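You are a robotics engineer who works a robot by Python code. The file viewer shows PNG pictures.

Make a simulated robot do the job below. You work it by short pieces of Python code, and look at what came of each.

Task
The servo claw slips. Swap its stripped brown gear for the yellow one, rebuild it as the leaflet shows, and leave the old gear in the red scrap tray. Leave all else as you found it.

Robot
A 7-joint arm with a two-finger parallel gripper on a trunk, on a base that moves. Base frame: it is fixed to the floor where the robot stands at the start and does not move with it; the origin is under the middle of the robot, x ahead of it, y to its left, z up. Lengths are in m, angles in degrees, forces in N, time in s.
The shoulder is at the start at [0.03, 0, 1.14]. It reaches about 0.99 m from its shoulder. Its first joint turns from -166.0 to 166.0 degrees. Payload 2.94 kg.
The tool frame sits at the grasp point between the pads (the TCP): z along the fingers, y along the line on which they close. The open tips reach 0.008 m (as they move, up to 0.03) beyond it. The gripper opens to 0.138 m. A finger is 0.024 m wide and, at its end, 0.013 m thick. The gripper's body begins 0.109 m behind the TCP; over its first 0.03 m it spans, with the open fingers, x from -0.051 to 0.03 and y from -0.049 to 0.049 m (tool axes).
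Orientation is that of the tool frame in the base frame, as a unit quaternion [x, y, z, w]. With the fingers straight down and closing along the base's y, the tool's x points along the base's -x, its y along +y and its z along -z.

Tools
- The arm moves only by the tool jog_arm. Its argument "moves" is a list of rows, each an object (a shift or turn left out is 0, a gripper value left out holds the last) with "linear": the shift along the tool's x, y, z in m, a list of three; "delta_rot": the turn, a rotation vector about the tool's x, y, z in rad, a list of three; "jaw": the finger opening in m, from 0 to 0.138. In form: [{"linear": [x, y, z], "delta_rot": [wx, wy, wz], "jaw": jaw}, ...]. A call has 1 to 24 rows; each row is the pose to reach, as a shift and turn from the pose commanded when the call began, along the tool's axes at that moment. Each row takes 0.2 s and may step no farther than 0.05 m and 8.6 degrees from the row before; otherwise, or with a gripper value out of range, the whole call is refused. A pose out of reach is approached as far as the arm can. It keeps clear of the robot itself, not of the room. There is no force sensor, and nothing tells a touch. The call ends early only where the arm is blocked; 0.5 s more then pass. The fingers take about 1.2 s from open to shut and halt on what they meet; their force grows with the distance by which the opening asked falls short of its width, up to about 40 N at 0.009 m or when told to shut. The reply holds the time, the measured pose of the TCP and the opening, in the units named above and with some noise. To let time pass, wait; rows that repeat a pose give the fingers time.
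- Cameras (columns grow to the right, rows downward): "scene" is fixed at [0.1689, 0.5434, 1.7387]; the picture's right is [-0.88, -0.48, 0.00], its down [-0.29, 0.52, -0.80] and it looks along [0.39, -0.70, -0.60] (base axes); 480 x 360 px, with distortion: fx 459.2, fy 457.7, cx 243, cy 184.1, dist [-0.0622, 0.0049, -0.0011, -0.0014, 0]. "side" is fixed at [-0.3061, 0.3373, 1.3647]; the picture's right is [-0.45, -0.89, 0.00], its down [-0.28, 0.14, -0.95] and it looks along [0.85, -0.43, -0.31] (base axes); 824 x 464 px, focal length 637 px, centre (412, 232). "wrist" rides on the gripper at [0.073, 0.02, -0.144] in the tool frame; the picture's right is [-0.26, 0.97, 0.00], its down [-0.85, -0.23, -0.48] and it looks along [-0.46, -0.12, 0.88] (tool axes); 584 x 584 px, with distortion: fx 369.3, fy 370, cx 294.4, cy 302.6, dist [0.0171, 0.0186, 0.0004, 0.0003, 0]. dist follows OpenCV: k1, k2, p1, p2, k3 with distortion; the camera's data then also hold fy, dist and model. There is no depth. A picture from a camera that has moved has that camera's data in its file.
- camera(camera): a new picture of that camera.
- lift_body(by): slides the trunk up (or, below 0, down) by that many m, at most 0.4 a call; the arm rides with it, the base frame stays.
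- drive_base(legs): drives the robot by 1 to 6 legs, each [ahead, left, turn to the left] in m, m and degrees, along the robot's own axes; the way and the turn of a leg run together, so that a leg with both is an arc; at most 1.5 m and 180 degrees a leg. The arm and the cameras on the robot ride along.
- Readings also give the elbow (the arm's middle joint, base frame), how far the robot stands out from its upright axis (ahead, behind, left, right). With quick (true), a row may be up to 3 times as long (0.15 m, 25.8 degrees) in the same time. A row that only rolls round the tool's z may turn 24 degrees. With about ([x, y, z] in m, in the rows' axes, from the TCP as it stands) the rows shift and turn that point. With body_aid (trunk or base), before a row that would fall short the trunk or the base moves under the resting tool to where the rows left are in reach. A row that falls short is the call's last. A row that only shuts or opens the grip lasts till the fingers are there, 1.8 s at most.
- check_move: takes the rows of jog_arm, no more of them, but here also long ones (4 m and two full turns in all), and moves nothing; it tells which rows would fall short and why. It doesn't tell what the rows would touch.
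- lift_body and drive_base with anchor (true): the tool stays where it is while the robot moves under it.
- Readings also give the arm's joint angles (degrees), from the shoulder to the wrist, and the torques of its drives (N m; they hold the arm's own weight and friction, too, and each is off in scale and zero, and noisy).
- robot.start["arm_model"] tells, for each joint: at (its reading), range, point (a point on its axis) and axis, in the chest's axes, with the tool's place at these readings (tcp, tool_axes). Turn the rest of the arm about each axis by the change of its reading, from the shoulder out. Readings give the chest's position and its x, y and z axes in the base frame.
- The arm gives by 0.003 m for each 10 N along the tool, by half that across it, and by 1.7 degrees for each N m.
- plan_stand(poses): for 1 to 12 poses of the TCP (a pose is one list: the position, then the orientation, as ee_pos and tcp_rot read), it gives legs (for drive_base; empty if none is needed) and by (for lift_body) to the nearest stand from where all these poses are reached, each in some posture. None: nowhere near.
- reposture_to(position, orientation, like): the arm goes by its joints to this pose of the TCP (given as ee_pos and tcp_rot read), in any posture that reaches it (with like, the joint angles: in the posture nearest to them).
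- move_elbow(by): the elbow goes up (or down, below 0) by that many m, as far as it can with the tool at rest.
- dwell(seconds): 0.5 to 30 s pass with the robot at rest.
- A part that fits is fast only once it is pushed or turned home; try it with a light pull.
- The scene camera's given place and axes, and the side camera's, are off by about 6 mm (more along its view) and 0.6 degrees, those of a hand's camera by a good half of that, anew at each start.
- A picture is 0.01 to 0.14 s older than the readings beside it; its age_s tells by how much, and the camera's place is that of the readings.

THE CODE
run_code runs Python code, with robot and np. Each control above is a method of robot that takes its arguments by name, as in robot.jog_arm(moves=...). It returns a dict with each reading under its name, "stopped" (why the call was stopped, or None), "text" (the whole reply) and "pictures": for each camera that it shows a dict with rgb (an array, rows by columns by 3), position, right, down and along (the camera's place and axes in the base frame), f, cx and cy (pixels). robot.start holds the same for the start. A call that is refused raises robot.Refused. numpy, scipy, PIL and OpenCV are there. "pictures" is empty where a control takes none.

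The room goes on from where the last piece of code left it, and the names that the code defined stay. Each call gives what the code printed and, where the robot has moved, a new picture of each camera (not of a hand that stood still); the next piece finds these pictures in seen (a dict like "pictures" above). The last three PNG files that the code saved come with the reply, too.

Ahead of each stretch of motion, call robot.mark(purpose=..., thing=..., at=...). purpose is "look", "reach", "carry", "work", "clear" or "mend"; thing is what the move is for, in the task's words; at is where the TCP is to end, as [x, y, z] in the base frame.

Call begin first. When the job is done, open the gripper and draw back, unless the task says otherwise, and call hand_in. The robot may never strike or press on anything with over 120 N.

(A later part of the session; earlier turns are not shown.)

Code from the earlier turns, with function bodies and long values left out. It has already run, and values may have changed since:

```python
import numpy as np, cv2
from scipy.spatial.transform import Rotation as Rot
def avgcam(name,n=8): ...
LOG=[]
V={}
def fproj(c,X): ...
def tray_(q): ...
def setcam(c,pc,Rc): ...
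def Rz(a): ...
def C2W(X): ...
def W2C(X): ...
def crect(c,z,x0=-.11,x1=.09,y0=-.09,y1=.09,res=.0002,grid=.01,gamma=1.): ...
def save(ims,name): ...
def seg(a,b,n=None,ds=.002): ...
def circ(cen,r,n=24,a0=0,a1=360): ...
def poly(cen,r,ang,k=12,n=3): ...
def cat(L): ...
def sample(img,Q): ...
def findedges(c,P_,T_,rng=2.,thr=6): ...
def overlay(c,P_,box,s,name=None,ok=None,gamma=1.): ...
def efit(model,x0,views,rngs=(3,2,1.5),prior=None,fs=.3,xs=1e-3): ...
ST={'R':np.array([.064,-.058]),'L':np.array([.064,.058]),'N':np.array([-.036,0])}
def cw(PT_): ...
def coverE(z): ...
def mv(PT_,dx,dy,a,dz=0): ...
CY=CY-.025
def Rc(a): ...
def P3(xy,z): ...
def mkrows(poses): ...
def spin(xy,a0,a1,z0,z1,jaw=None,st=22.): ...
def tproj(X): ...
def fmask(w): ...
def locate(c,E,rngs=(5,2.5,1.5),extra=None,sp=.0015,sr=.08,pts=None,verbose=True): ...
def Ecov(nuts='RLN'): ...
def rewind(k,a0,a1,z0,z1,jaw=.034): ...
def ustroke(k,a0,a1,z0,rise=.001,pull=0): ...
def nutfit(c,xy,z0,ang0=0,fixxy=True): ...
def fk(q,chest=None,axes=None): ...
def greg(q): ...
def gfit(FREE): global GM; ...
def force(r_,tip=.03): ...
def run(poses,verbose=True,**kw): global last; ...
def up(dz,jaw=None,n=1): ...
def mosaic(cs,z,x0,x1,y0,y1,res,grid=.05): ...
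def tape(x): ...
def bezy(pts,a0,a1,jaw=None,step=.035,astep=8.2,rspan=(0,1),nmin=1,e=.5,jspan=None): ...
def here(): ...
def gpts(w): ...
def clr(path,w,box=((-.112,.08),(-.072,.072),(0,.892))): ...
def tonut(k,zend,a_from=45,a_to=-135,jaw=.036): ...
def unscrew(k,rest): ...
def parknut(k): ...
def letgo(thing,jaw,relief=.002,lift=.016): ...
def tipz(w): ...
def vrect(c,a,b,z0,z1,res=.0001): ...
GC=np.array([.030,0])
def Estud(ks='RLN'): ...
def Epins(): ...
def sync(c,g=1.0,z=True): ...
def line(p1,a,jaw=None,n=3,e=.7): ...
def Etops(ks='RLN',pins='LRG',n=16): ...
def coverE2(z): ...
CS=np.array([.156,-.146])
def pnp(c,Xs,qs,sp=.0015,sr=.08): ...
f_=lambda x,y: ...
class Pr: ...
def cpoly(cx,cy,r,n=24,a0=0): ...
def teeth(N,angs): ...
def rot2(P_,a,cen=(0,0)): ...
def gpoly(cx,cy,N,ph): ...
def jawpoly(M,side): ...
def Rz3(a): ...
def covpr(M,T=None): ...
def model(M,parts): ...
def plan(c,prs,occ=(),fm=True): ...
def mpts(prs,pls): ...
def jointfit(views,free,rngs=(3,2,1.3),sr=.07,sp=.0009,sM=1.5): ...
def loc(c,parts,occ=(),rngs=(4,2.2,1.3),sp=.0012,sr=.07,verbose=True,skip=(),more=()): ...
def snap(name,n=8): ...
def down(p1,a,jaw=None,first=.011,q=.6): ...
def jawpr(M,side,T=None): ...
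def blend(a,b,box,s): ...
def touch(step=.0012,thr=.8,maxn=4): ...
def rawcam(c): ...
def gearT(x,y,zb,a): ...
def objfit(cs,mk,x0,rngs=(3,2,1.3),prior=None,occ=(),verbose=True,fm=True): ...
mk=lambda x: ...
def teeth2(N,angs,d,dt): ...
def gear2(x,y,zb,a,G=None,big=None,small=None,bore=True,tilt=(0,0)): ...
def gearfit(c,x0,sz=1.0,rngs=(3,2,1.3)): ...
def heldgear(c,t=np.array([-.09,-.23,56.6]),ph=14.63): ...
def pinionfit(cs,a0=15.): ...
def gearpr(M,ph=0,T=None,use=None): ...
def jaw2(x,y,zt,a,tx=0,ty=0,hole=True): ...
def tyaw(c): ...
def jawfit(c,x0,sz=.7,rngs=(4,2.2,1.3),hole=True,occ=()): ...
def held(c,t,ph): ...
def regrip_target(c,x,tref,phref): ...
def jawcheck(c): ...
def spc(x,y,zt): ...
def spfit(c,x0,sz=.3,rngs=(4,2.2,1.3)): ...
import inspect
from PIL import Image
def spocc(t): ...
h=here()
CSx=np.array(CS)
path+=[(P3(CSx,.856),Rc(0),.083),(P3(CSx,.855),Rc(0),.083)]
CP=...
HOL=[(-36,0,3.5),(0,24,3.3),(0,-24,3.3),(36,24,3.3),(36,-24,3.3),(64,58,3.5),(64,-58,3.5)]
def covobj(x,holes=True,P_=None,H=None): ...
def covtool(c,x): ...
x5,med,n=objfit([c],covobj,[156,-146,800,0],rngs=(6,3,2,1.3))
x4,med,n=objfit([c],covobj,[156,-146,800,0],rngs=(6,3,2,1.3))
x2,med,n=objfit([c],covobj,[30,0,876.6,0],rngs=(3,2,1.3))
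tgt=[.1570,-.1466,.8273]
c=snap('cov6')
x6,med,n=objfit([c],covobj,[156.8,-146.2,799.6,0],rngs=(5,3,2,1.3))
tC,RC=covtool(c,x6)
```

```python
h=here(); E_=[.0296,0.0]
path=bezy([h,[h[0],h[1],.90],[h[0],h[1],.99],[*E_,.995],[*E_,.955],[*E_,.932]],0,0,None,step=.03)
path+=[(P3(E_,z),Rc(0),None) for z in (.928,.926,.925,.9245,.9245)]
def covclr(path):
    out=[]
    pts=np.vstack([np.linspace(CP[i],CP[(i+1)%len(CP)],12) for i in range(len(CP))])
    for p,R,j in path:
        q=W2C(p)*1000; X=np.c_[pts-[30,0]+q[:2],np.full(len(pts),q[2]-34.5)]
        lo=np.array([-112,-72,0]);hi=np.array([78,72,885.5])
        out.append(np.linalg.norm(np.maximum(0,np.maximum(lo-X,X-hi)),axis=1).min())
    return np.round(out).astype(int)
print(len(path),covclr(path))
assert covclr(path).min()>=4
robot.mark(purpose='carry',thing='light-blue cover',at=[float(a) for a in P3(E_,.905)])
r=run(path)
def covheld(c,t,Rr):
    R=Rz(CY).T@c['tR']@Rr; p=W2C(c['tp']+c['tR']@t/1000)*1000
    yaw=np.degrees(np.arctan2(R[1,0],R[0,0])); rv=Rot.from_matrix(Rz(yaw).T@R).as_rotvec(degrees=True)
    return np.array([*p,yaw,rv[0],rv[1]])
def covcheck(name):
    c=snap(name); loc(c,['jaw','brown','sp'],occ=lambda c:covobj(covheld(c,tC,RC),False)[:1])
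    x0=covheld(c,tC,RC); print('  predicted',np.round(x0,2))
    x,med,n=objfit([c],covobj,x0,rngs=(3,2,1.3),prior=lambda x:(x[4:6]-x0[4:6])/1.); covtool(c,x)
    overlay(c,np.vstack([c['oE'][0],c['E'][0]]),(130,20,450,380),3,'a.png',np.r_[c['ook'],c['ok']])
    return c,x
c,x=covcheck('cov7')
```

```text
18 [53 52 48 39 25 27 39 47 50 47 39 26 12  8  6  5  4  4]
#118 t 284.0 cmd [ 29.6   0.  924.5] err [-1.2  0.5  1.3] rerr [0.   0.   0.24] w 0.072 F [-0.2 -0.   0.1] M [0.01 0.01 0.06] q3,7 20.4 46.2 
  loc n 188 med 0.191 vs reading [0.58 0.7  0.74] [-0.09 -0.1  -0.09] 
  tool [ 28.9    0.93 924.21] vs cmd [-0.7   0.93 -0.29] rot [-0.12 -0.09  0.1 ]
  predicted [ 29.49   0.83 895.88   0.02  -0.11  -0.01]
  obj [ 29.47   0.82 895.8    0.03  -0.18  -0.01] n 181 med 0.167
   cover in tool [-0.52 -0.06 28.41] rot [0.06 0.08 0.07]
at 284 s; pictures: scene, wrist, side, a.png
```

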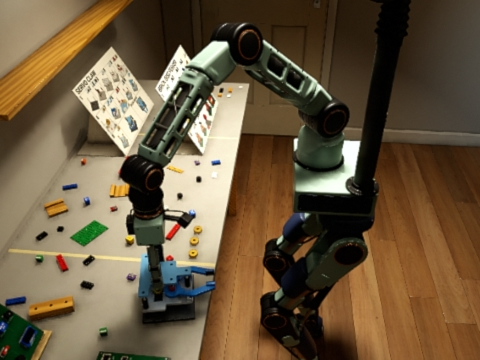

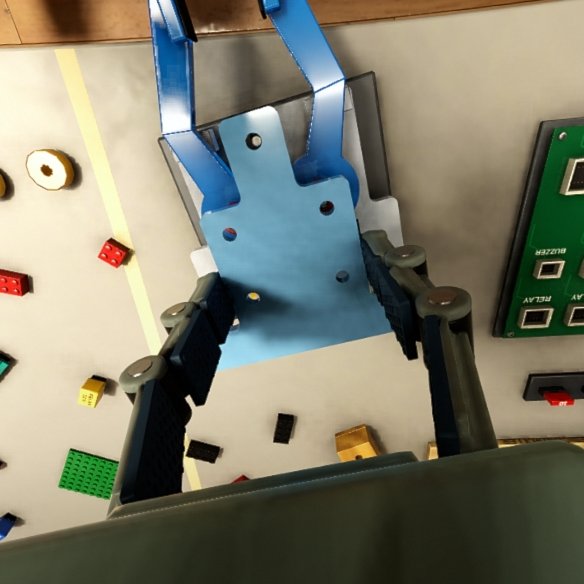

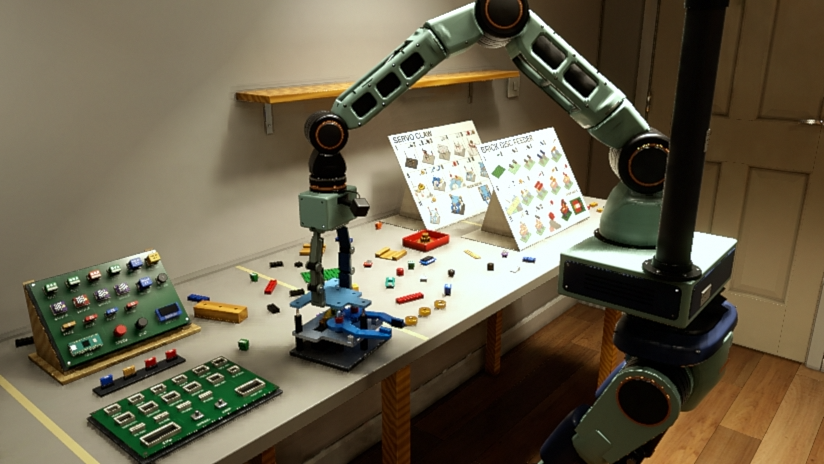

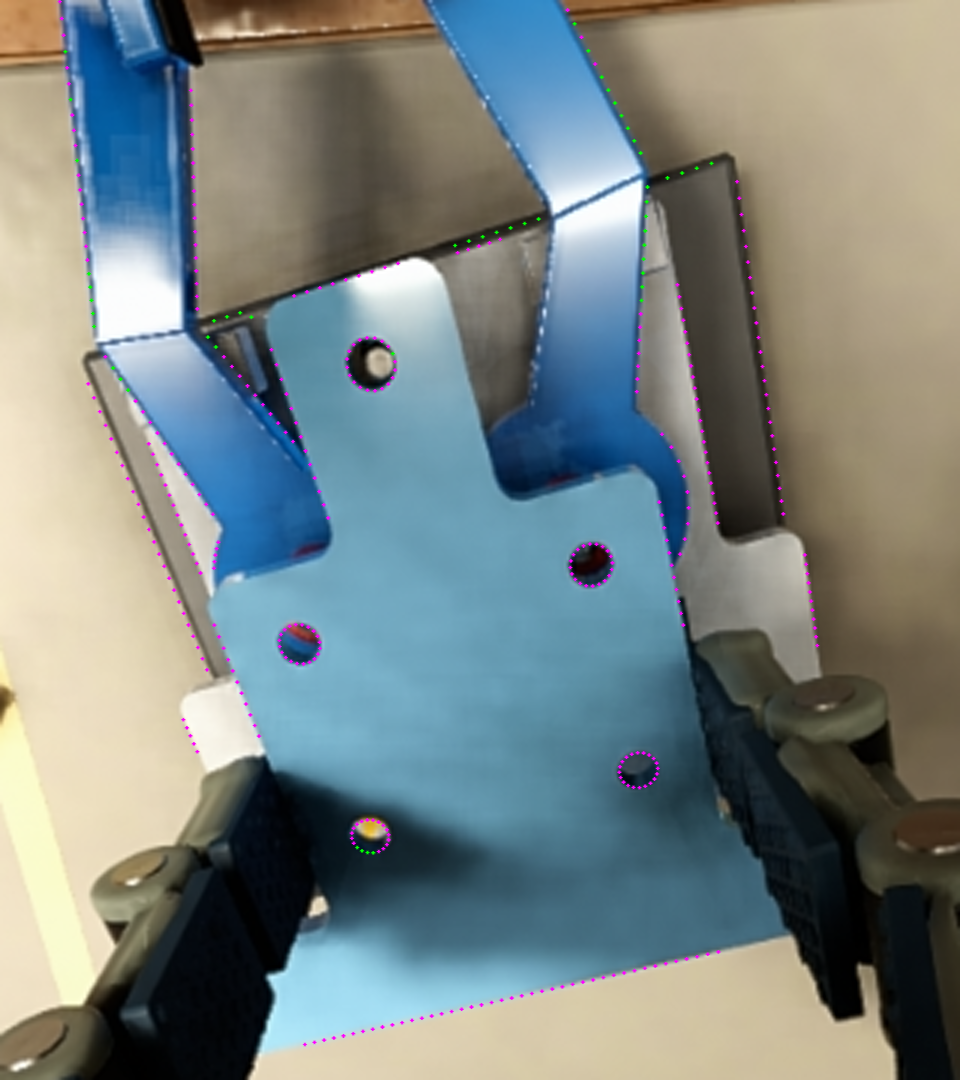

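```python
E_=[.0300,-.0011]
r=run([(P3(E_,z),Rc(0),None) for z in (.923,.9218,.921,.921)])
c,x=covcheck('cov8')
```

```text
#119 t 285.0 cmd [ 30.   -1.1 921. ] err [-1.3  0.6  1. ] rerr [0.   0.   0.24] w 0.072 F [-0.1  0.1  0.3] M [0.03 0.06 0.06] q3,7 20.3 46.2 
  loc n 193 med 0.244 vs reading [ 0.42  0.59 -1.02] [-0.1  -0.1  -0.09] 
  tool [ 29.53   0.2  920.36] vs cmd [-0.47  1.3  -0.64] rot [-0.1  -0.1   0.09]
  predicted [ 30.12   0.1  892.03   0.01  -0.09  -0.01]
  obj [ 30.07   0.08 891.99   0.    -0.18  -0.03] n 179 med 0.16
   cover in tool [-0.49 -0.07 28.37] rot [0.09 0.08 0.09]
at 285 s; pictures: scene, wrist, side, a.png
```

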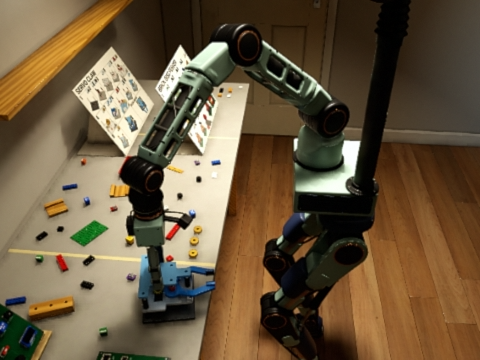

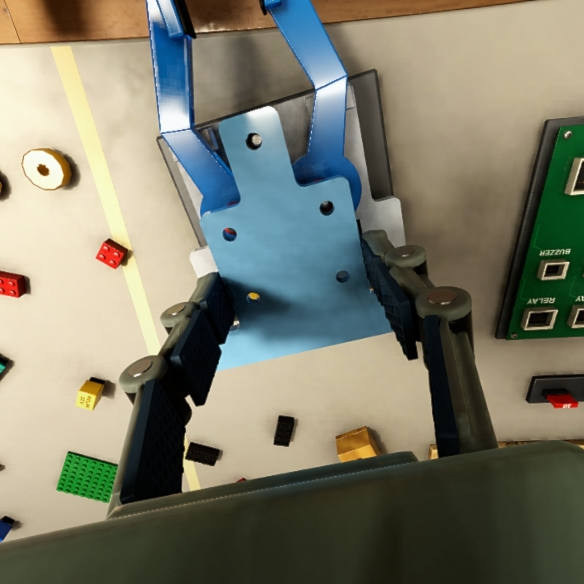

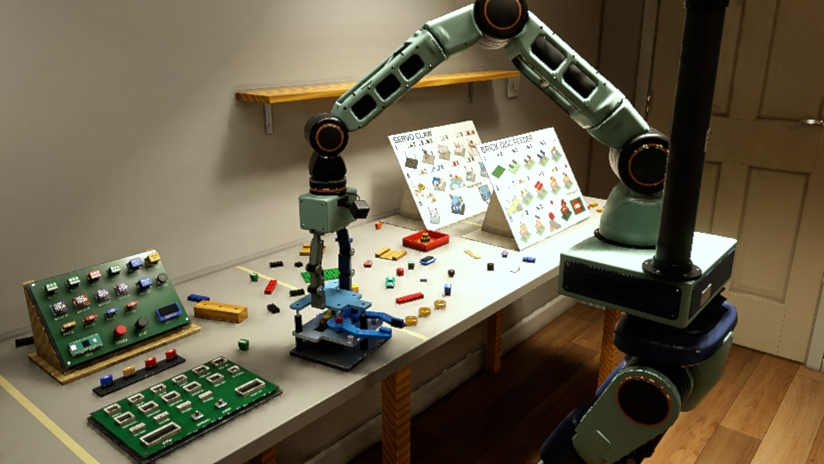

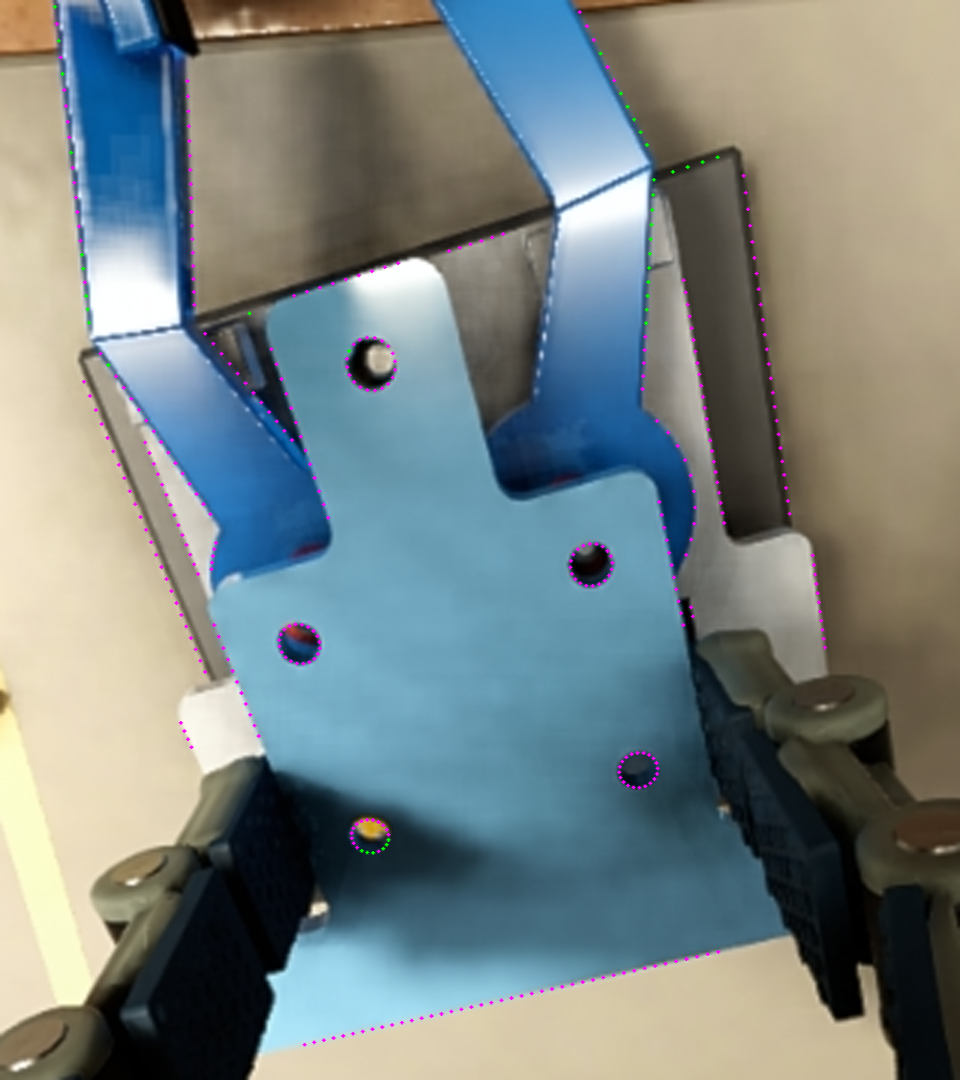

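```python
E_=[.0299,-.0011]
r=run([(P3(E_,z),Rc(0),None) for z in (.9198,.9186,.9172,.9158,.9158)])
c,x=covcheck('cov9')
```

```text
#120 t 286.1 cmd [ 29.9  -1.1 915.8] err [-0.9 -0.6  0.3] rerr [ 0.11 -0.03  0.1 ] w 0.072 F [-0.   1.1 -0.6] M [ 0.01  0.06 -0.02] q3,7 20.2 46.2 
  loc n 189 med 0.222 vs reading [ 0.92  0.1  -1.06] [-0.09 -0.1  -0.08] 
  tool [ 29.24  -0.07 915.5 ] vs cmd [-0.66  1.03 -0.3 ] rot [ 0.02 -0.12 -0.02]
  predicted [ 29.85  -0.11 887.17  -0.1    0.03  -0.03]
  obj [ 29.81  -0.1  887.22  -0.1   -0.03   0.09] n 175 med 0.154
   cover in tool [-0.51 -0.04 28.28] rot [0.05 0.21 0.07]
at 286 s; pictures: scene, wrist, side, a.png
```

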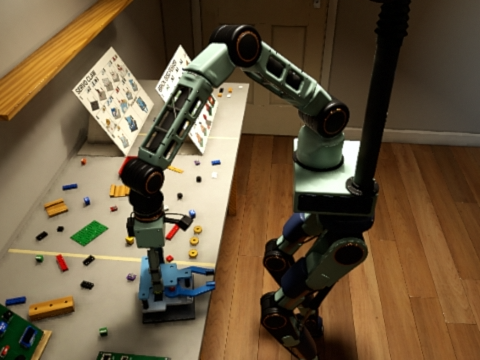

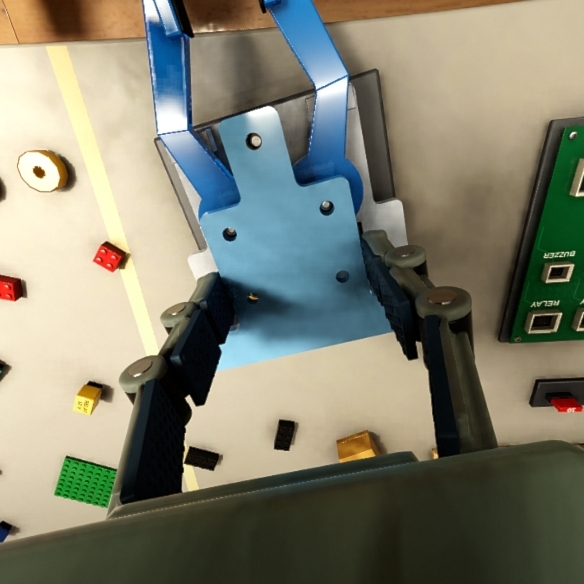

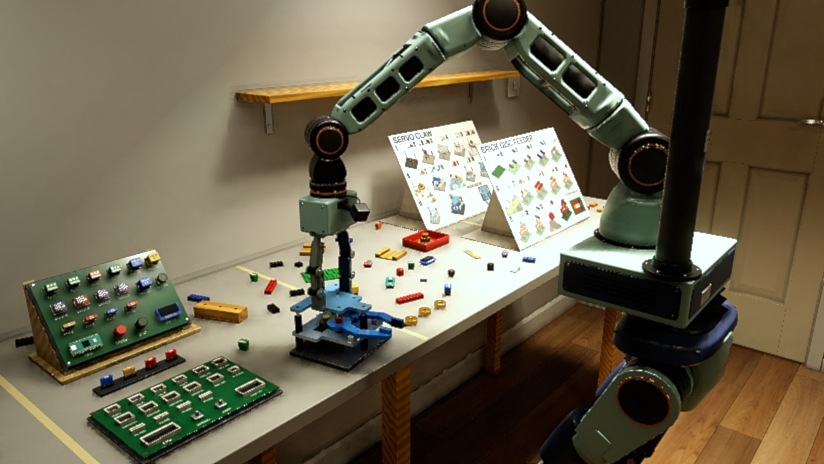

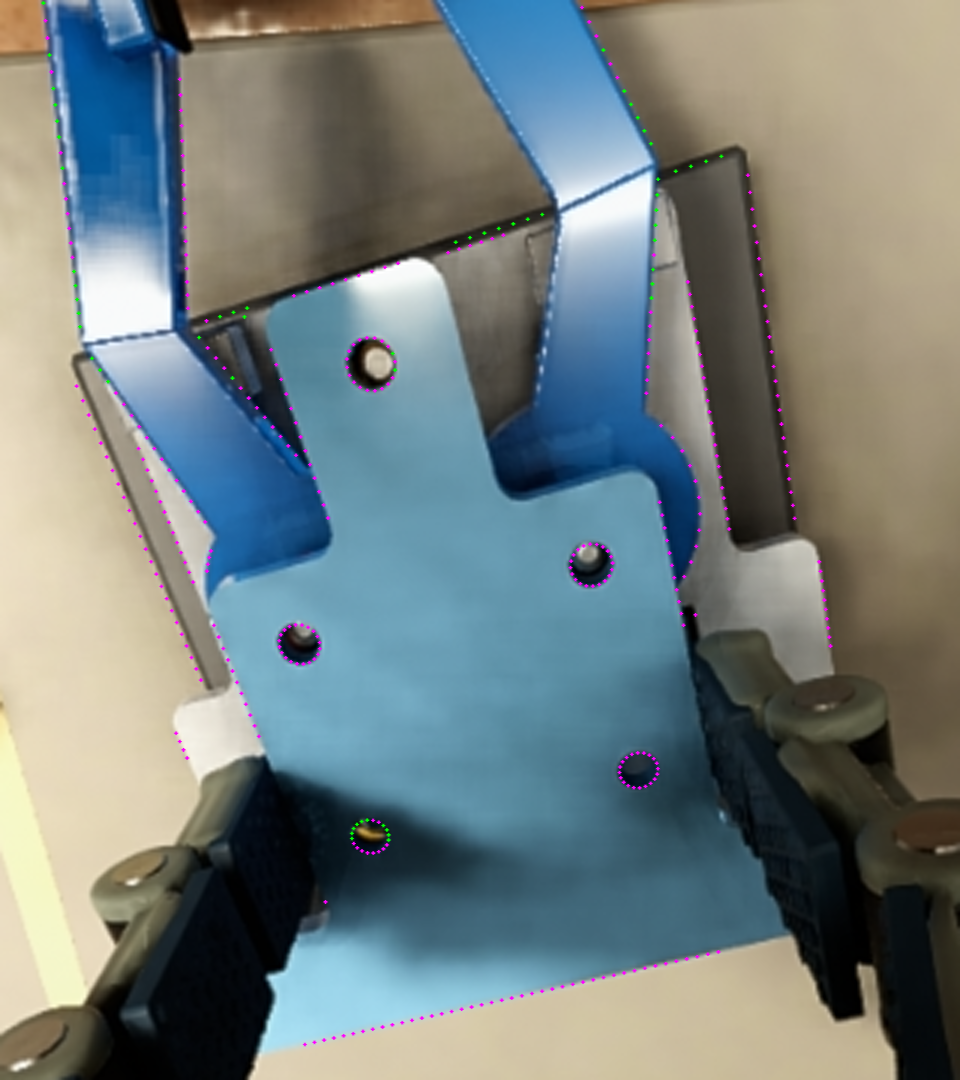

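```python
E_=[.0301,-.0009]
r=run([(P3(E_,z),Rc(0),None) for z in (.9143,.9128,.9113,.9098,.9098)])
if force(r)[0][2]<2.5:
    r=run([(P3(E_,z),Rc(0),None) for z in (.908,.9062,.9048,.9040,.9040)])
c,x=covcheck('cov10')
```

```text
#121 t 287.3 cmd [ 30.1  -0.9 909.8] err [-1.1 -0.1  1. ] rerr [0.25 0.04 0.24] w 0.072 F [-0.2  0.3 -0.1] M [0.05 0.04 0.04] q3,7 19.9 46.4 
#122 t 288.4 cmd [ 30.1  -0.9 904. ] err [-1.   0.7  2.8] rerr [0.06 0.58 0.1 ] w 0.072 F [-1.  -0.7  5. ] M [0.04 0.07 0.06] q3,7 20.0 46.0 
  loc n 234 med 0.26 vs reading [ 1.32  0.54 -1.11] [-0.11 -0.12 -0.07] 
  tool [ 29.75   0.08 905.77] vs cmd [-0.35  0.98  1.77] rot [0.02 0.5  0.09]
  predicted [ 30.05   0.04 877.43   0.01   0.03   0.59]
  obj [ 30.08   0.05 877.48   0.04  -0.03   1.23] n 173 med 0.106
   cover in tool [-0.58 -0.03 28.29] rot [0.05 0.73 0.04]
at 288 s; pictures: scene, wrist, side, a.png
```

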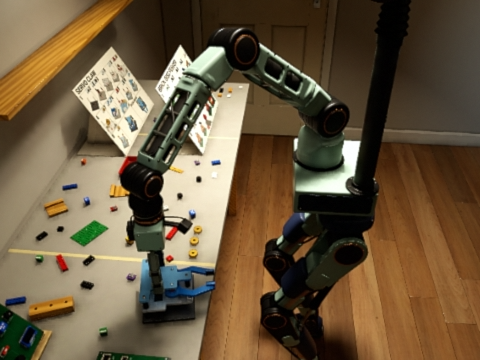

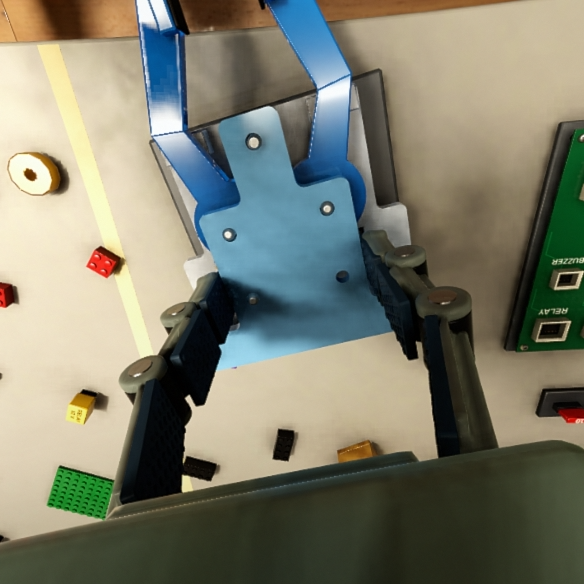

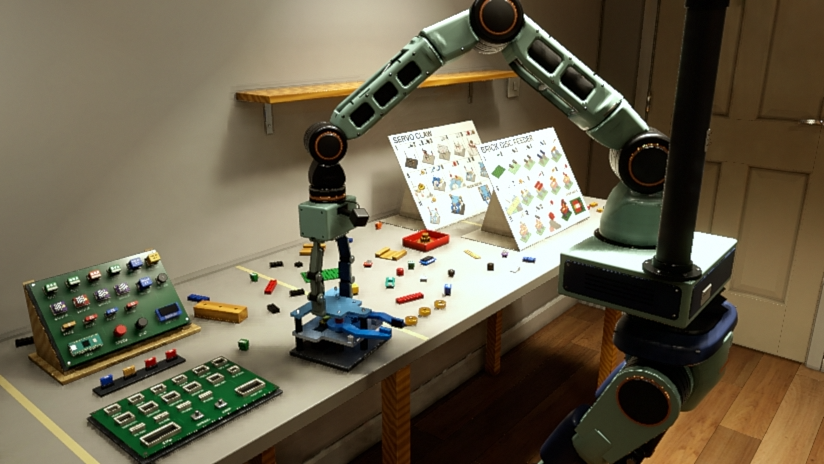

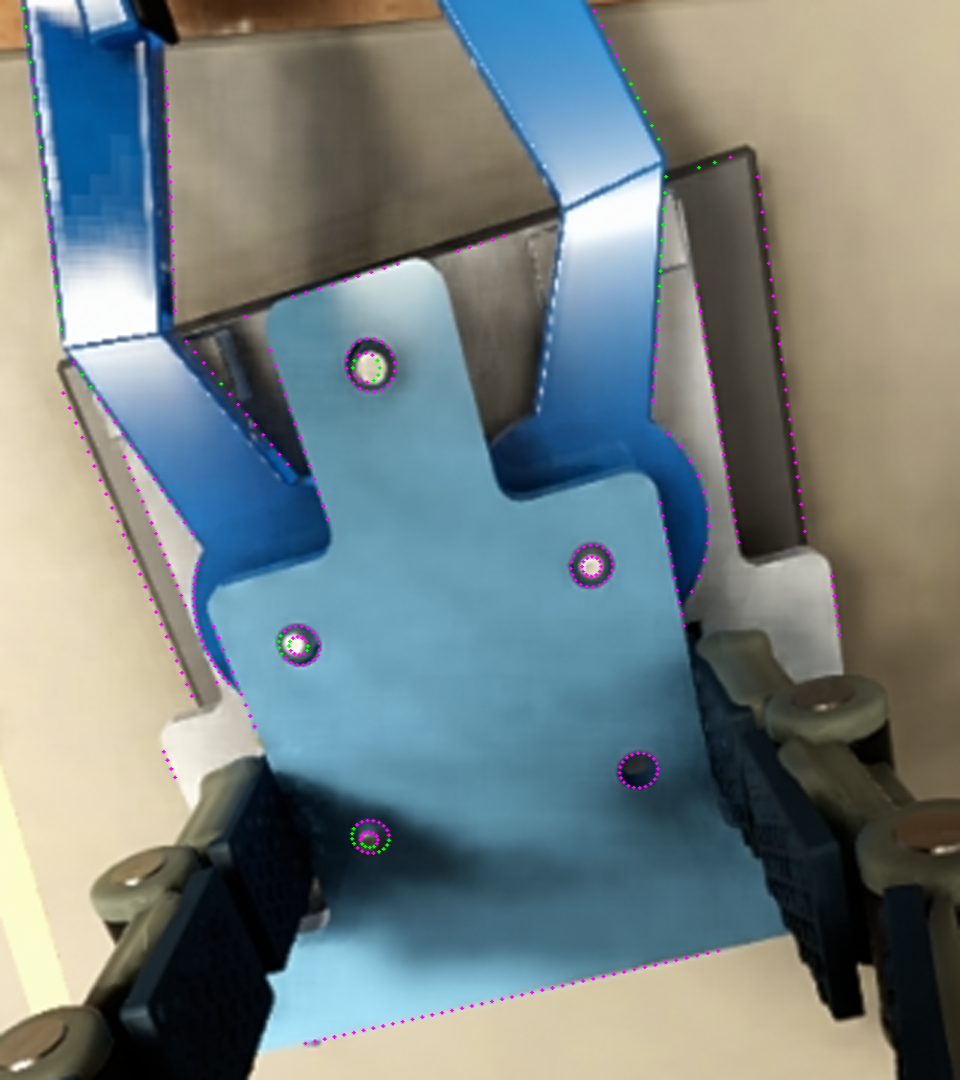

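```python
c10=c; x10=x
c=V['cov2']; loc(c,['jaw','brown','sp'],occ=lambda c:covobj([30,0,876.6,0],False)[:1])
x0=np.array([30,0,876.6,0,0,0.])
x,med,n=objfit([c],covobj,x0,rngs=(3,2,1.3),prior=lambda x:(x[4:6]-x0[4:6])/1.); covtool(c,x)
A=cv2.resize(V['cov2']['rgb'][90:320,190:380],None,fx=4,fy=4,interpolation=cv2.INTER_CUBIC);B=cv2.resize(c10['rgb'][90:320,190:380],None,fx=4,fy=4,interpolation=cv2.INTER_CUBIC)
save(np.hstack([A,B]),'a.png')
s_=avgcam('side',12); save(cv2.resize(s_['rgb'][270:380,280:420],None,fx=8,fy=8,interpolation=cv2.INTER_CUBIC),'b.png')
for i in range(len(LOG)-6,len(LOG)): print(force(LOG[i]['r']))
```

```text
loc n 251 med 0.203 vs reading [ 0.42 -1.6   0.71] [-0.11 -0.05  0.02] 
  tool [ 30.    -0.17 904.43] vs cmd [-0.3  -0.17 -0.97] rot [-0.    0.13 -0.  ]
  obj [ 30.13  -0.24 876.87  -0.04  -0.2    0.27] n 176 med 0.137
   cover in tool [-0.19 -0.07 27.56] rot [0.2  0.15 0.04]
(array([ 0.2, -0.1, -0.6]), array([ 0.02, -0.02, -0.01]))
(array([-0.2, -0. ,  0.1]), array([0.01, 0.01, 0.06]))
(array([-0.1,  0.1,  0.3]), array([0.03, 0.06, 0.06]))
(array([-0. ,  1.1, -0.6]), array([ 0.01,  0.06, -0.02]))
(array([-0.2,  0.3, -0.1]), array([0.05, 0.04, 0.04]))
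(array([-1. , -0.7,  5. ]), array([0.04, 0.07, 0.06]))
at 288 s; pictures: a.png, b.png
```

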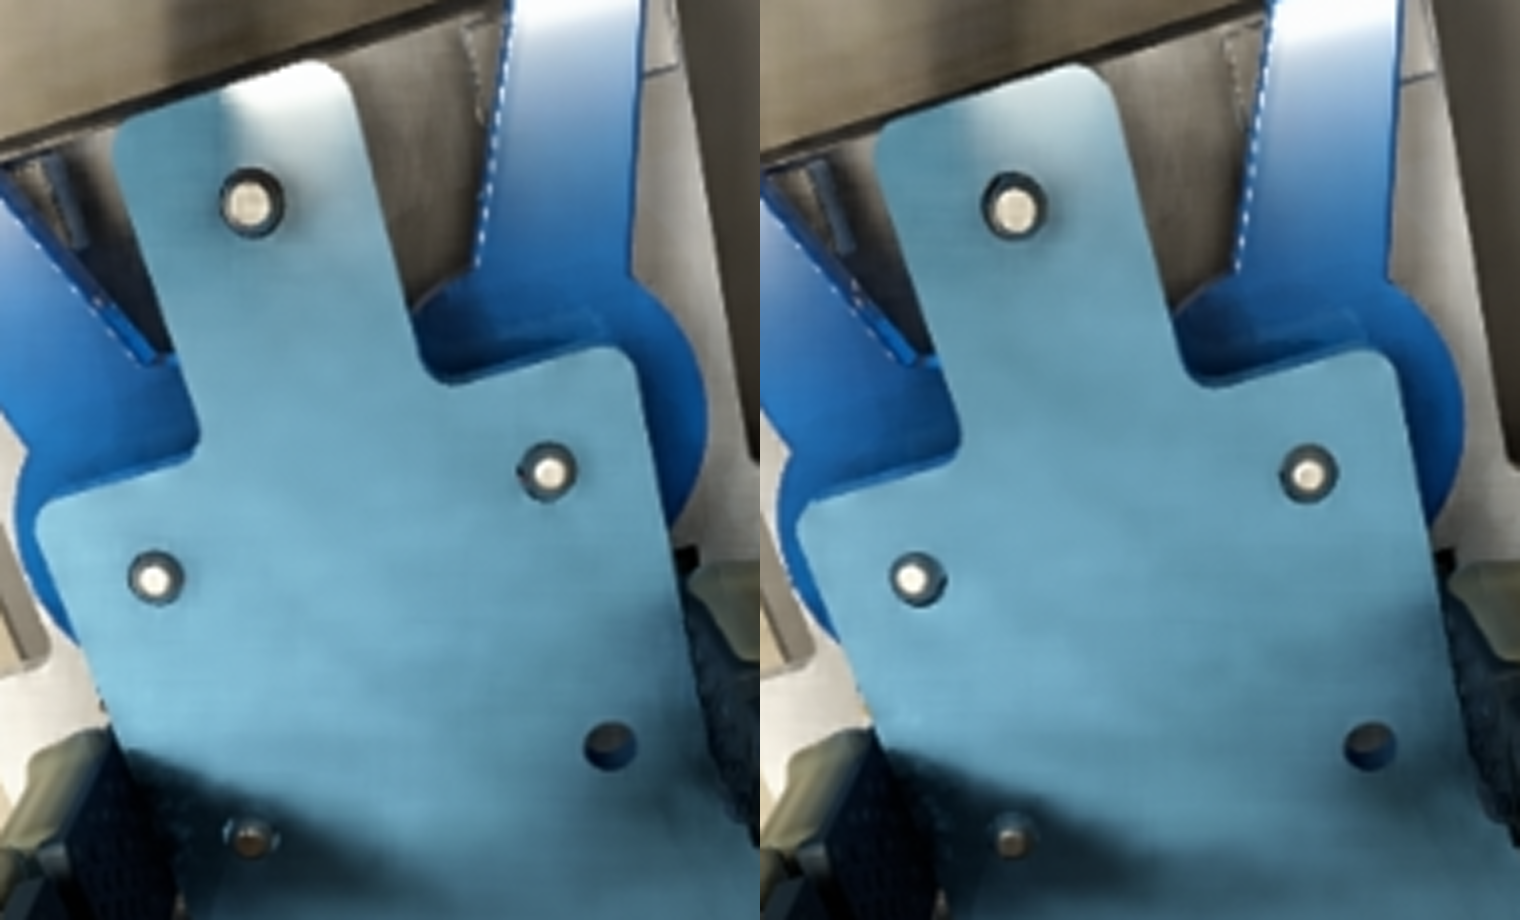

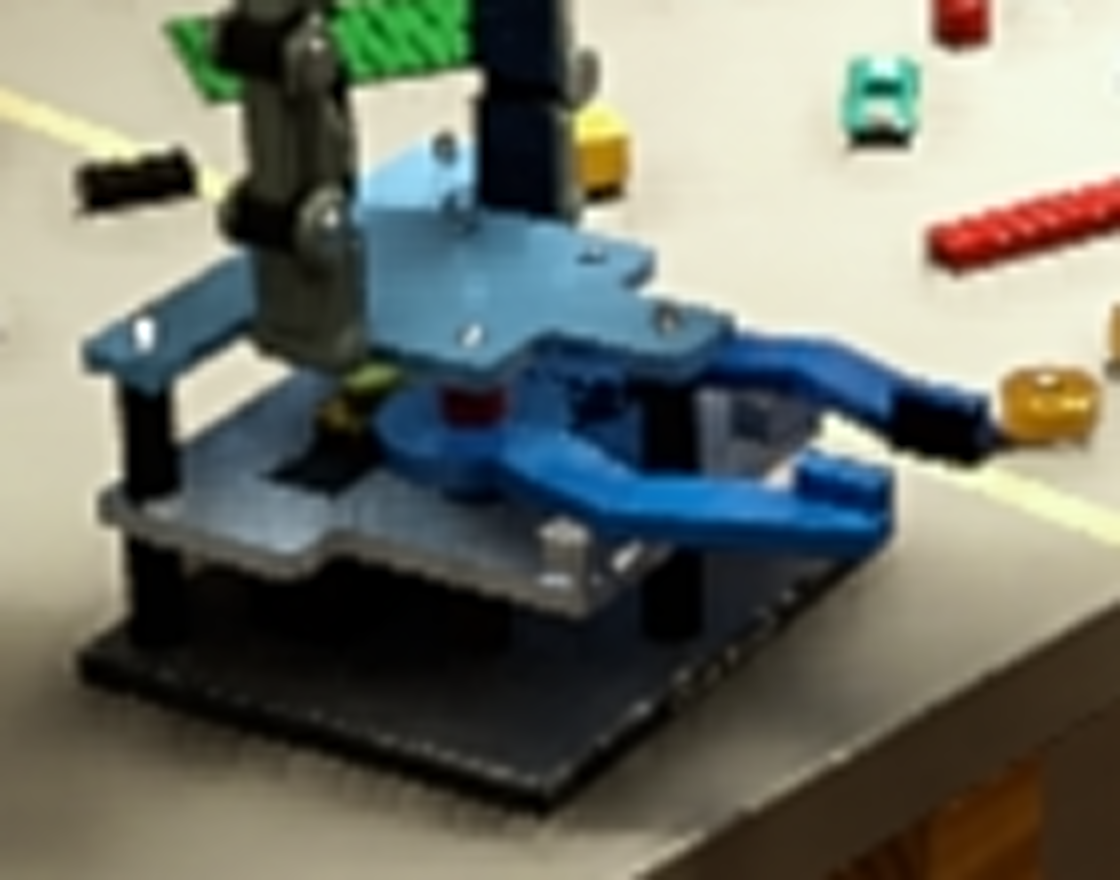

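```python
def post(x): return [Pr(cpoly(x[0],x[1],7,32),x[2]-25,x[2],name='post',topall=True,bot=False)]
for k,parts in [('in1',['jaw','brown','sp']),('sp0',['jaw','brown','sp']),('j14',['jaw','brown']),('sp6',['jaw','brown']),('sp10',['jaw','brown']),('sp11',['jaw','brown','sp'])]:
    c=V[k]
    if 'tp' not in c: loc(c,parts)
    print(k,np.round(W2C(c['tp'])*1000,1))
ims=[]
for k in ['in1','sp0','sp2','sp10','sp11']:
    c=V[k]; q=fproj(c,np.array([[-36,0,870.6]]))[0] if False else None
    P_=C2W(np.array([-.036,0,.8706]))
    q=fproj(c,P_[None])[0]; x0_,y0_=int(q[0])-28,int(q[1])-30
    ring=np.array([C2W([a/1000,b/1000,.8706]) for a,b in cpoly(-36,0,7,24)])
    ims.append(overlay(c,ring,(x0_,y0_,x0_+56,y0_+60),6,gamma=.55))
save(np.hstack(ims),'a.png')
ims=[]
for k in ['in1','sp11']:
    c=V[k]
    for yy in (-24,24):
        P_=C2W(np.array([0,yy/1000,.8698]))
        q=fproj(c,P_[None])[0]; x0_,y0_=int(q[0])-28,int(q[1])-30
        ring=np.array([C2W([a/1000,b/1000,.8698]) for a,b in cpoly(0,yy,7.9,24)])
        ims.append(overlay(c,ring,(x0_,y0_,x0_+56,y0_+60),7,gamma=.7))
save(np.hstack(ims),'b.png')
```

```text
in1 [ 83.8 -44.2 944.5]
sp0 [ -0.9 -24.  922.9]
j14 [-65.  -36.  887.3]
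sp6 [ -0.2 -23.7 921.8]
sp10 [ -0.7 -24.2 898. ]
sp11 [  2.1 -26.  939.5]
Traceback (most recent call last):
  File "code102", line 12, in <module>
    ims.append(overlay(c,ring,(x0_,y0_,x0_+56,y0_+60),6,gamma=.55))
               ~~~~~~~^^^^^^^^^^^^^^^^^^^^^^^^^^^^^^^^^^^^^^^^^^^^
  File "code20", line 26, in overlay
    im=cv2.resize(c['rgb'][y0:y1,x0:x1],None,fx=s,fy=s,interpolation=cv2.INTER_CUBIC)
cv2.error: OpenCV(4.12.0) /io/opencv/modules/imgproc/src/resize.cpp:4208: error: (-215:Assertion failed) !ssize.empty() in function 'resize'
at 288 s; pictures: none, as the robot has not moved
```

```python
ims=[]
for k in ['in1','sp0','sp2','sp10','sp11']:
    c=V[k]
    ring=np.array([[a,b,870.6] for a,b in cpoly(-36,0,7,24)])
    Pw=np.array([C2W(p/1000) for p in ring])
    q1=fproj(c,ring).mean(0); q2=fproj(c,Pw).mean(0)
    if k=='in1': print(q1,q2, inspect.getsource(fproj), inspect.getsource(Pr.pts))
```

```text
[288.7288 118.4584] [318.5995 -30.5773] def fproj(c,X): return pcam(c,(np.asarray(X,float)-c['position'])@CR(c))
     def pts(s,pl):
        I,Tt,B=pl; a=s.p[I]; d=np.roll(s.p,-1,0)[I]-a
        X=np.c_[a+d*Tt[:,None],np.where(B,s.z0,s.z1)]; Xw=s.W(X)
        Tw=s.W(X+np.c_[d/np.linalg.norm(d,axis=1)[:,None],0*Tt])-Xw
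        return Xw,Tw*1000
at 288 s; pictures: none, as the robot has not moved
```

```python
def ringim(c,x_,y_,z_,r_,s=6,g=.55):
    Pw=np.array([C2W([a/1000,b/1000,z_/1000]) for a,b in cpoly(x_,y_,r_,24)])
    q=fproj(c,Pw).mean(0); x0_,y0_=int(q[0])-28,int(q[1])-30
    if x0_<0 or y0_<0 or x0_>520 or y0_>520: return np.zeros((60*s,56*s,3),np.uint8)
    return overlay(c,Pw,(x0_,y0_,x0_+56,y0_+60),s,gamma=g).astype(np.uint8)
save(np.hstack([ringim(V[k],-36,0,870.6,7) for k in ['sp0','sp2','sp10','sp11']]),'a.png')
save(np.hstack([ringim(V[k],0,yy,869.8,7.9,6,.7) for k in ['sp0','sp11'] for yy in (-24,24)]),'b.png')
```

```text
at 288 s; pictures: a.png, b.png
```

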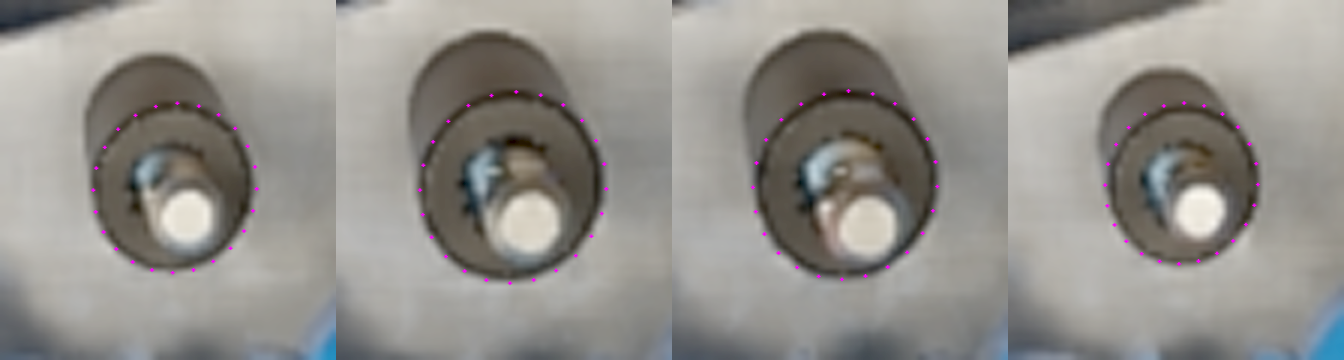

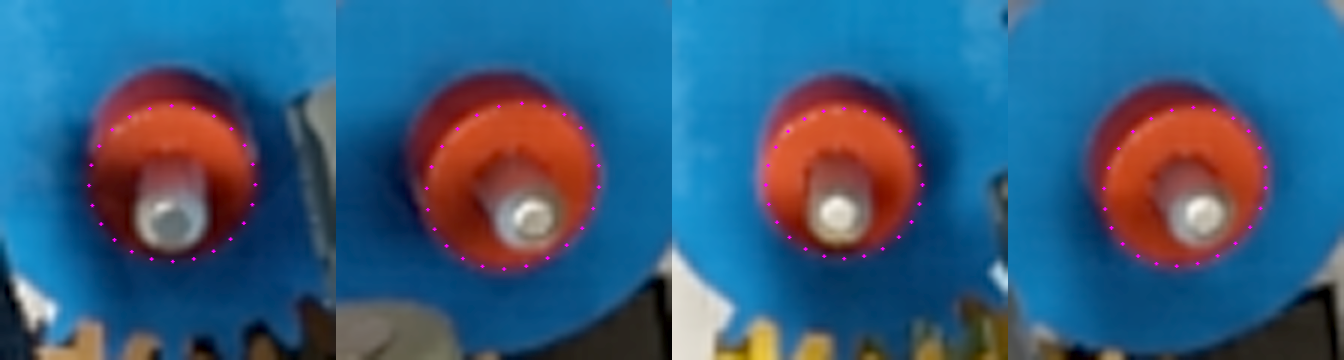

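```python
robot.mark(purpose='clear',thing='light-blue cover',at=[float(a) for a in P3(E_,.935)])
r=run([(P3(E_,.9048),Rc(0),None),(P3(E_,.9048),Rc(0),.083),(P3(E_,.915),Rc(0),.083),(P3(E_,.932),Rc(0),.083)])
c=snap('cov11'); loc(c,['jaw','brown','sp'],occ=lambda c:covobj([30,0,876.6,0],False)[:1])
x0=np.array([30,0,876.6,0,0,0.])
x,med,n=objfit([c],covobj,x0,rngs=(3,2,1.3),prior=lambda x:(x[4:6]-x0[4:6])/2.)
overlay(c,np.vstack([c['oE'][0],c['E'][0]]),(130,20,450,380),3,'a.png',np.r_[c['ook'],c['ok']])
for k in ['cov0','cov1']:
    c=V[k]; loc(c,['jaw','brown','sp'],occ=lambda c:covobj([30,0,876.6,0],False)[:1]); objfit([c],covobj,x0,rngs=(3,2,1.3),prior=lambda x:(x[4:6]-x0[4:6])/2.)
s2=avgcam('side',12); save(np.hstack([cv2.resize(s['rgb'][285:370,285:400],None,fx=7,fy=7,interpolation=cv2.INTER_CUBIC) for s in (s_,s2)]),'b.png')
```

```text
#123 t 289.8 cmd [ 30.1  -0.9 932. ] err [-1.8 -0.1  1.9] rerr [ 0.18 -0.18  0.1 ] w 0.0832 F [-0.  -0.2 -0.5] M [ 0.06 -0.03  0.02] q3,7 20.4 45.6 
  loc n 267 med 0.212 vs reading [ 0.6  -0.83 -1.05] [-0.1  -0.11 -0.07] 
  tool [ 29.04  -1.32 932.22] vs cmd [-1.06 -0.42  0.22] rot [ 0.06 -0.3   0.08]
  obj [ 30.03   0.06 877.37   0.08  -0.09   1.32] n 230 med 0.111
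  loc n 297 med 0.144 vs reading [ 0.31 -0.66 -0.37] [-0.03 -0.04 -0.07] 
  tool [ 29.17   0.61 945.49] vs cmd [-0.83  0.61  0.49] rot [-0.02  0.01 -0.  ]
  obj [ 30.37   0.05 876.8    0.05  -0.28   0.47] n 240 med 0.12
  loc n 253 med 0.162 vs reading [-0.9  -0.07 -0.7 ] [-0.08 -0.03 -0.01] 
  tool [ 29.42  -0.06 901.6 ] vs cmd [-0.58 -0.06 -2.1 ] rot [-0.13  0.04  0.08]
  obj [ 30.2   -0.03 877.04   0.08  -0.16  -0.02] n 224 med 0.125
at 290 s; pictures: scene, wrist, side, a.png, b.png
```

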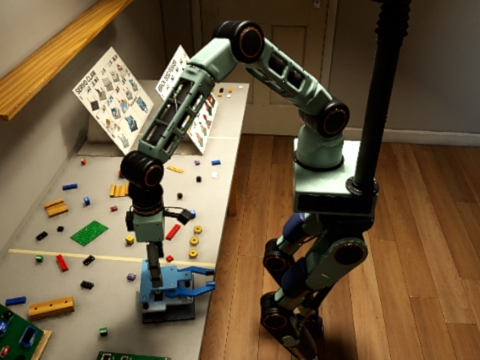

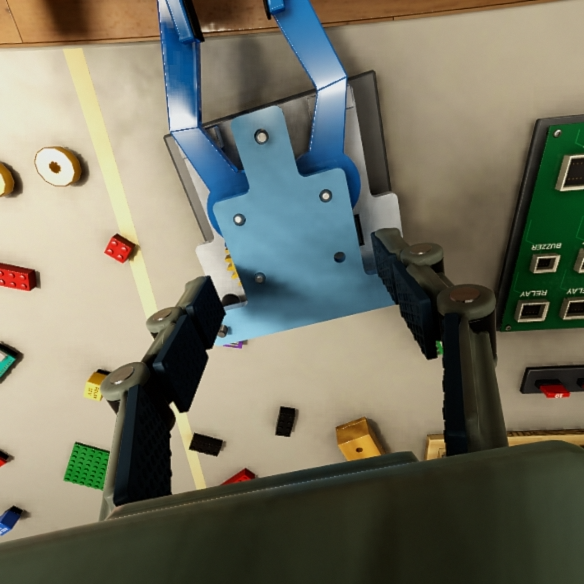

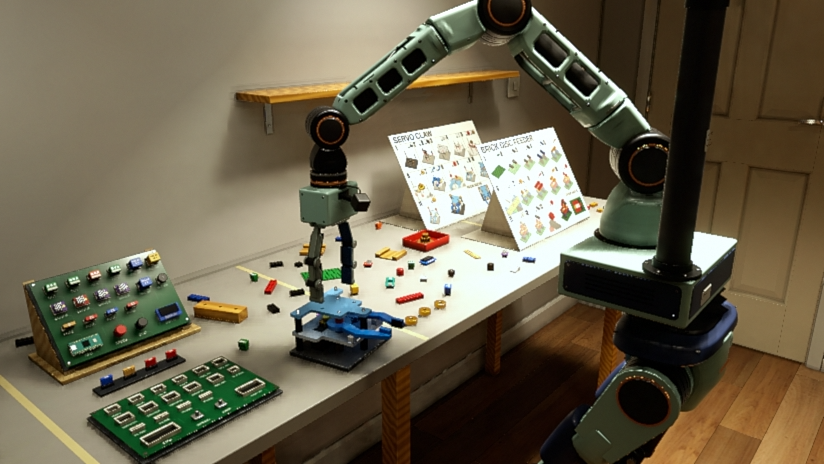

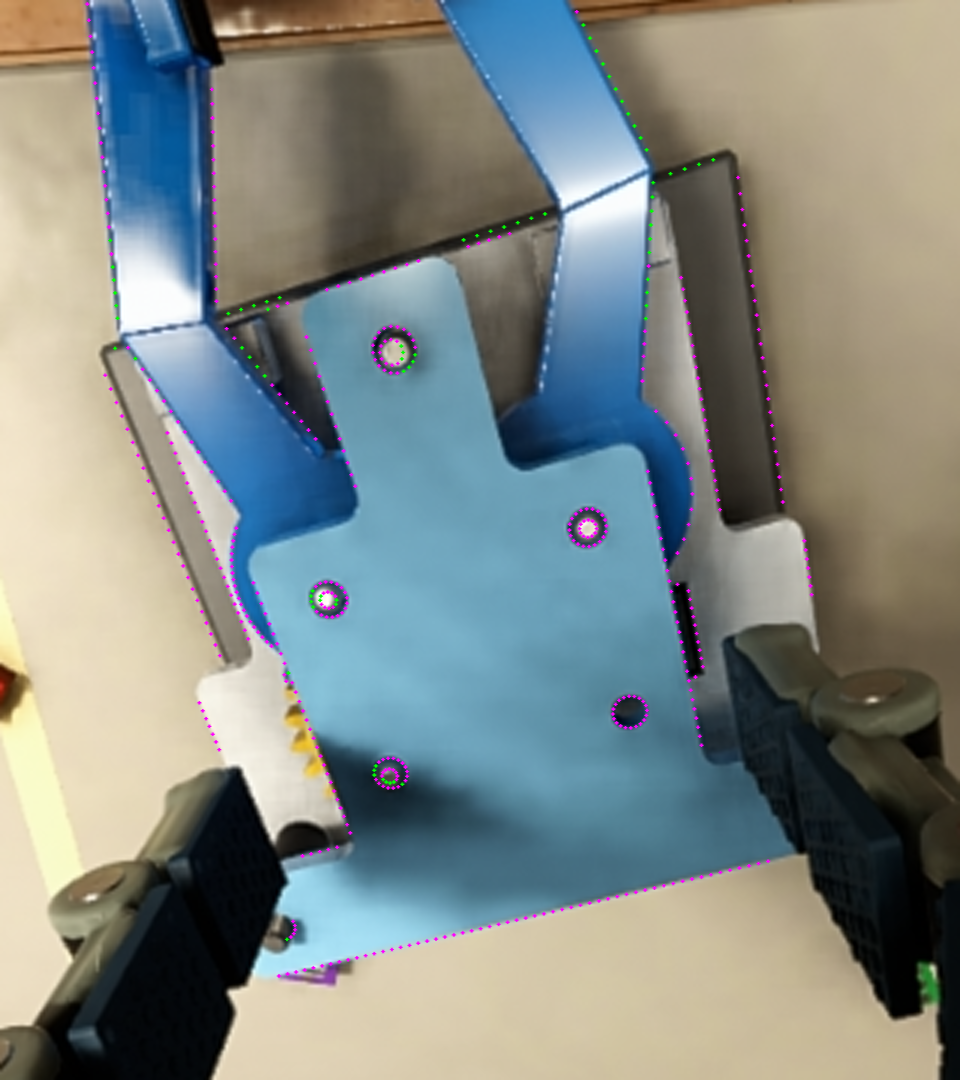

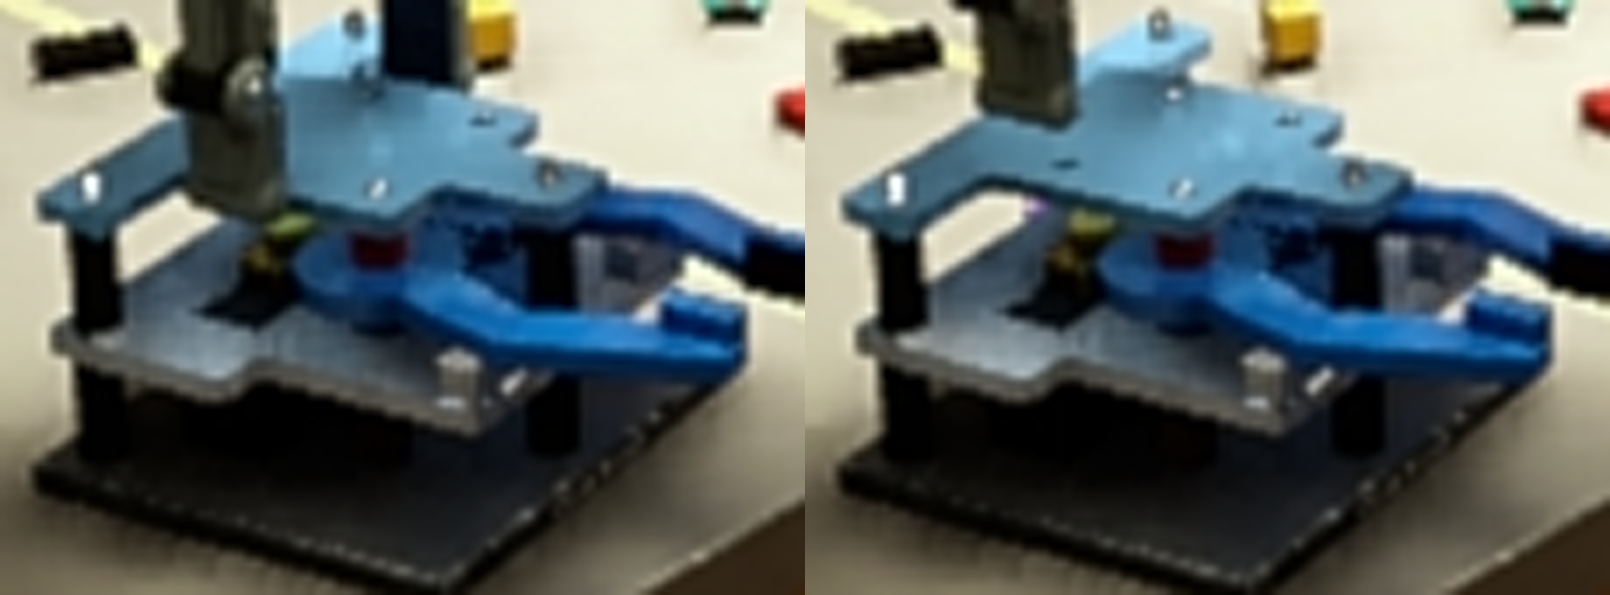

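```python
def zoom(c,P,half=14,s=20,g=.8):
    q=fproj(c,C2W(np.array(P)/1000)[None])[0]
    Mx=np.array([[s,0,half*s-q[0]*s],[0,s,half*s-q[1]*s]],float)
    im=cv2.warpAffine(c['rgb'].astype(np.float32),Mx,(2*half*s,2*half*s),flags=cv2.INTER_LANCZOS4)
    return (255*(np.clip(im,0,255)/255)**g).astype(np.uint8)
rows=[]
for k in ['cov0','cov1','cov2','cov10','cov11']:
    c=V[k]; rows.append(np.vstack([zoom(c,P,12,12) for P in [(-36,0,877),(0,-24,877),(0,24,877),(36,-24,877)]]))
save(np.hstack(rows),'a.png')
# the bare studs, seen obliquely
ims=[]
for k in V:
    if k[0] in 'jby' or k.startswith('sp') or k=='in1':
        c=V[k]
        if 'tp' not in c: continue
        for s_k in ST:
            P=np.array([*ST[s_k]*1000,877]); q=fproj(c,C2W(P/1000)[None])[0]; d=W2C(c['position'])*1000-P
            if (q>20).all() and (q<564).all() and fmask(c['w'])[int(q[1]),int(q[0])]==0:
                ang=np.degrees(np.arctan2(np.hypot(*d[:2]),d[2])); ims.append((ang,np.linalg.norm(d),k,s_k))
ims.sort(key=lambda a:-np.sin(np.radians(a[0]))/a[1]); print([(round(a),round(b),k,s) for a,b,k,s in ims[:14]])
save(np.vstack([np.hstack([zoom(V[k],[*ST[s]*1000,877],22,8,.6) for a,b,k,s in ims[i:i+4]]) for i in (0,4,8)]),'b.png')
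```

```text
[(43, 223, 'sp2', 'L'), (41, 215, 'b1', 'L'), (41, 215, 'b2', 'L'), (43, 225, 'sp10', 'L'), (30, 178, 'j14', 'N'), (29, 178, 'j2', 'N'), (29, 178, 'j1', 'N'), (40, 237, 'sp9', 'L'), (39, 239, 'sp7', 'L'), (39, 240, 'sp8', 'L'), (29, 183, 'j13', 'N'), (39, 243, 'sp6', 'L'), (39, 243, 'sp0', 'L'), (37, 236, 'b0', 'L')]
at 290 s; pictures: a.png, b.png
```

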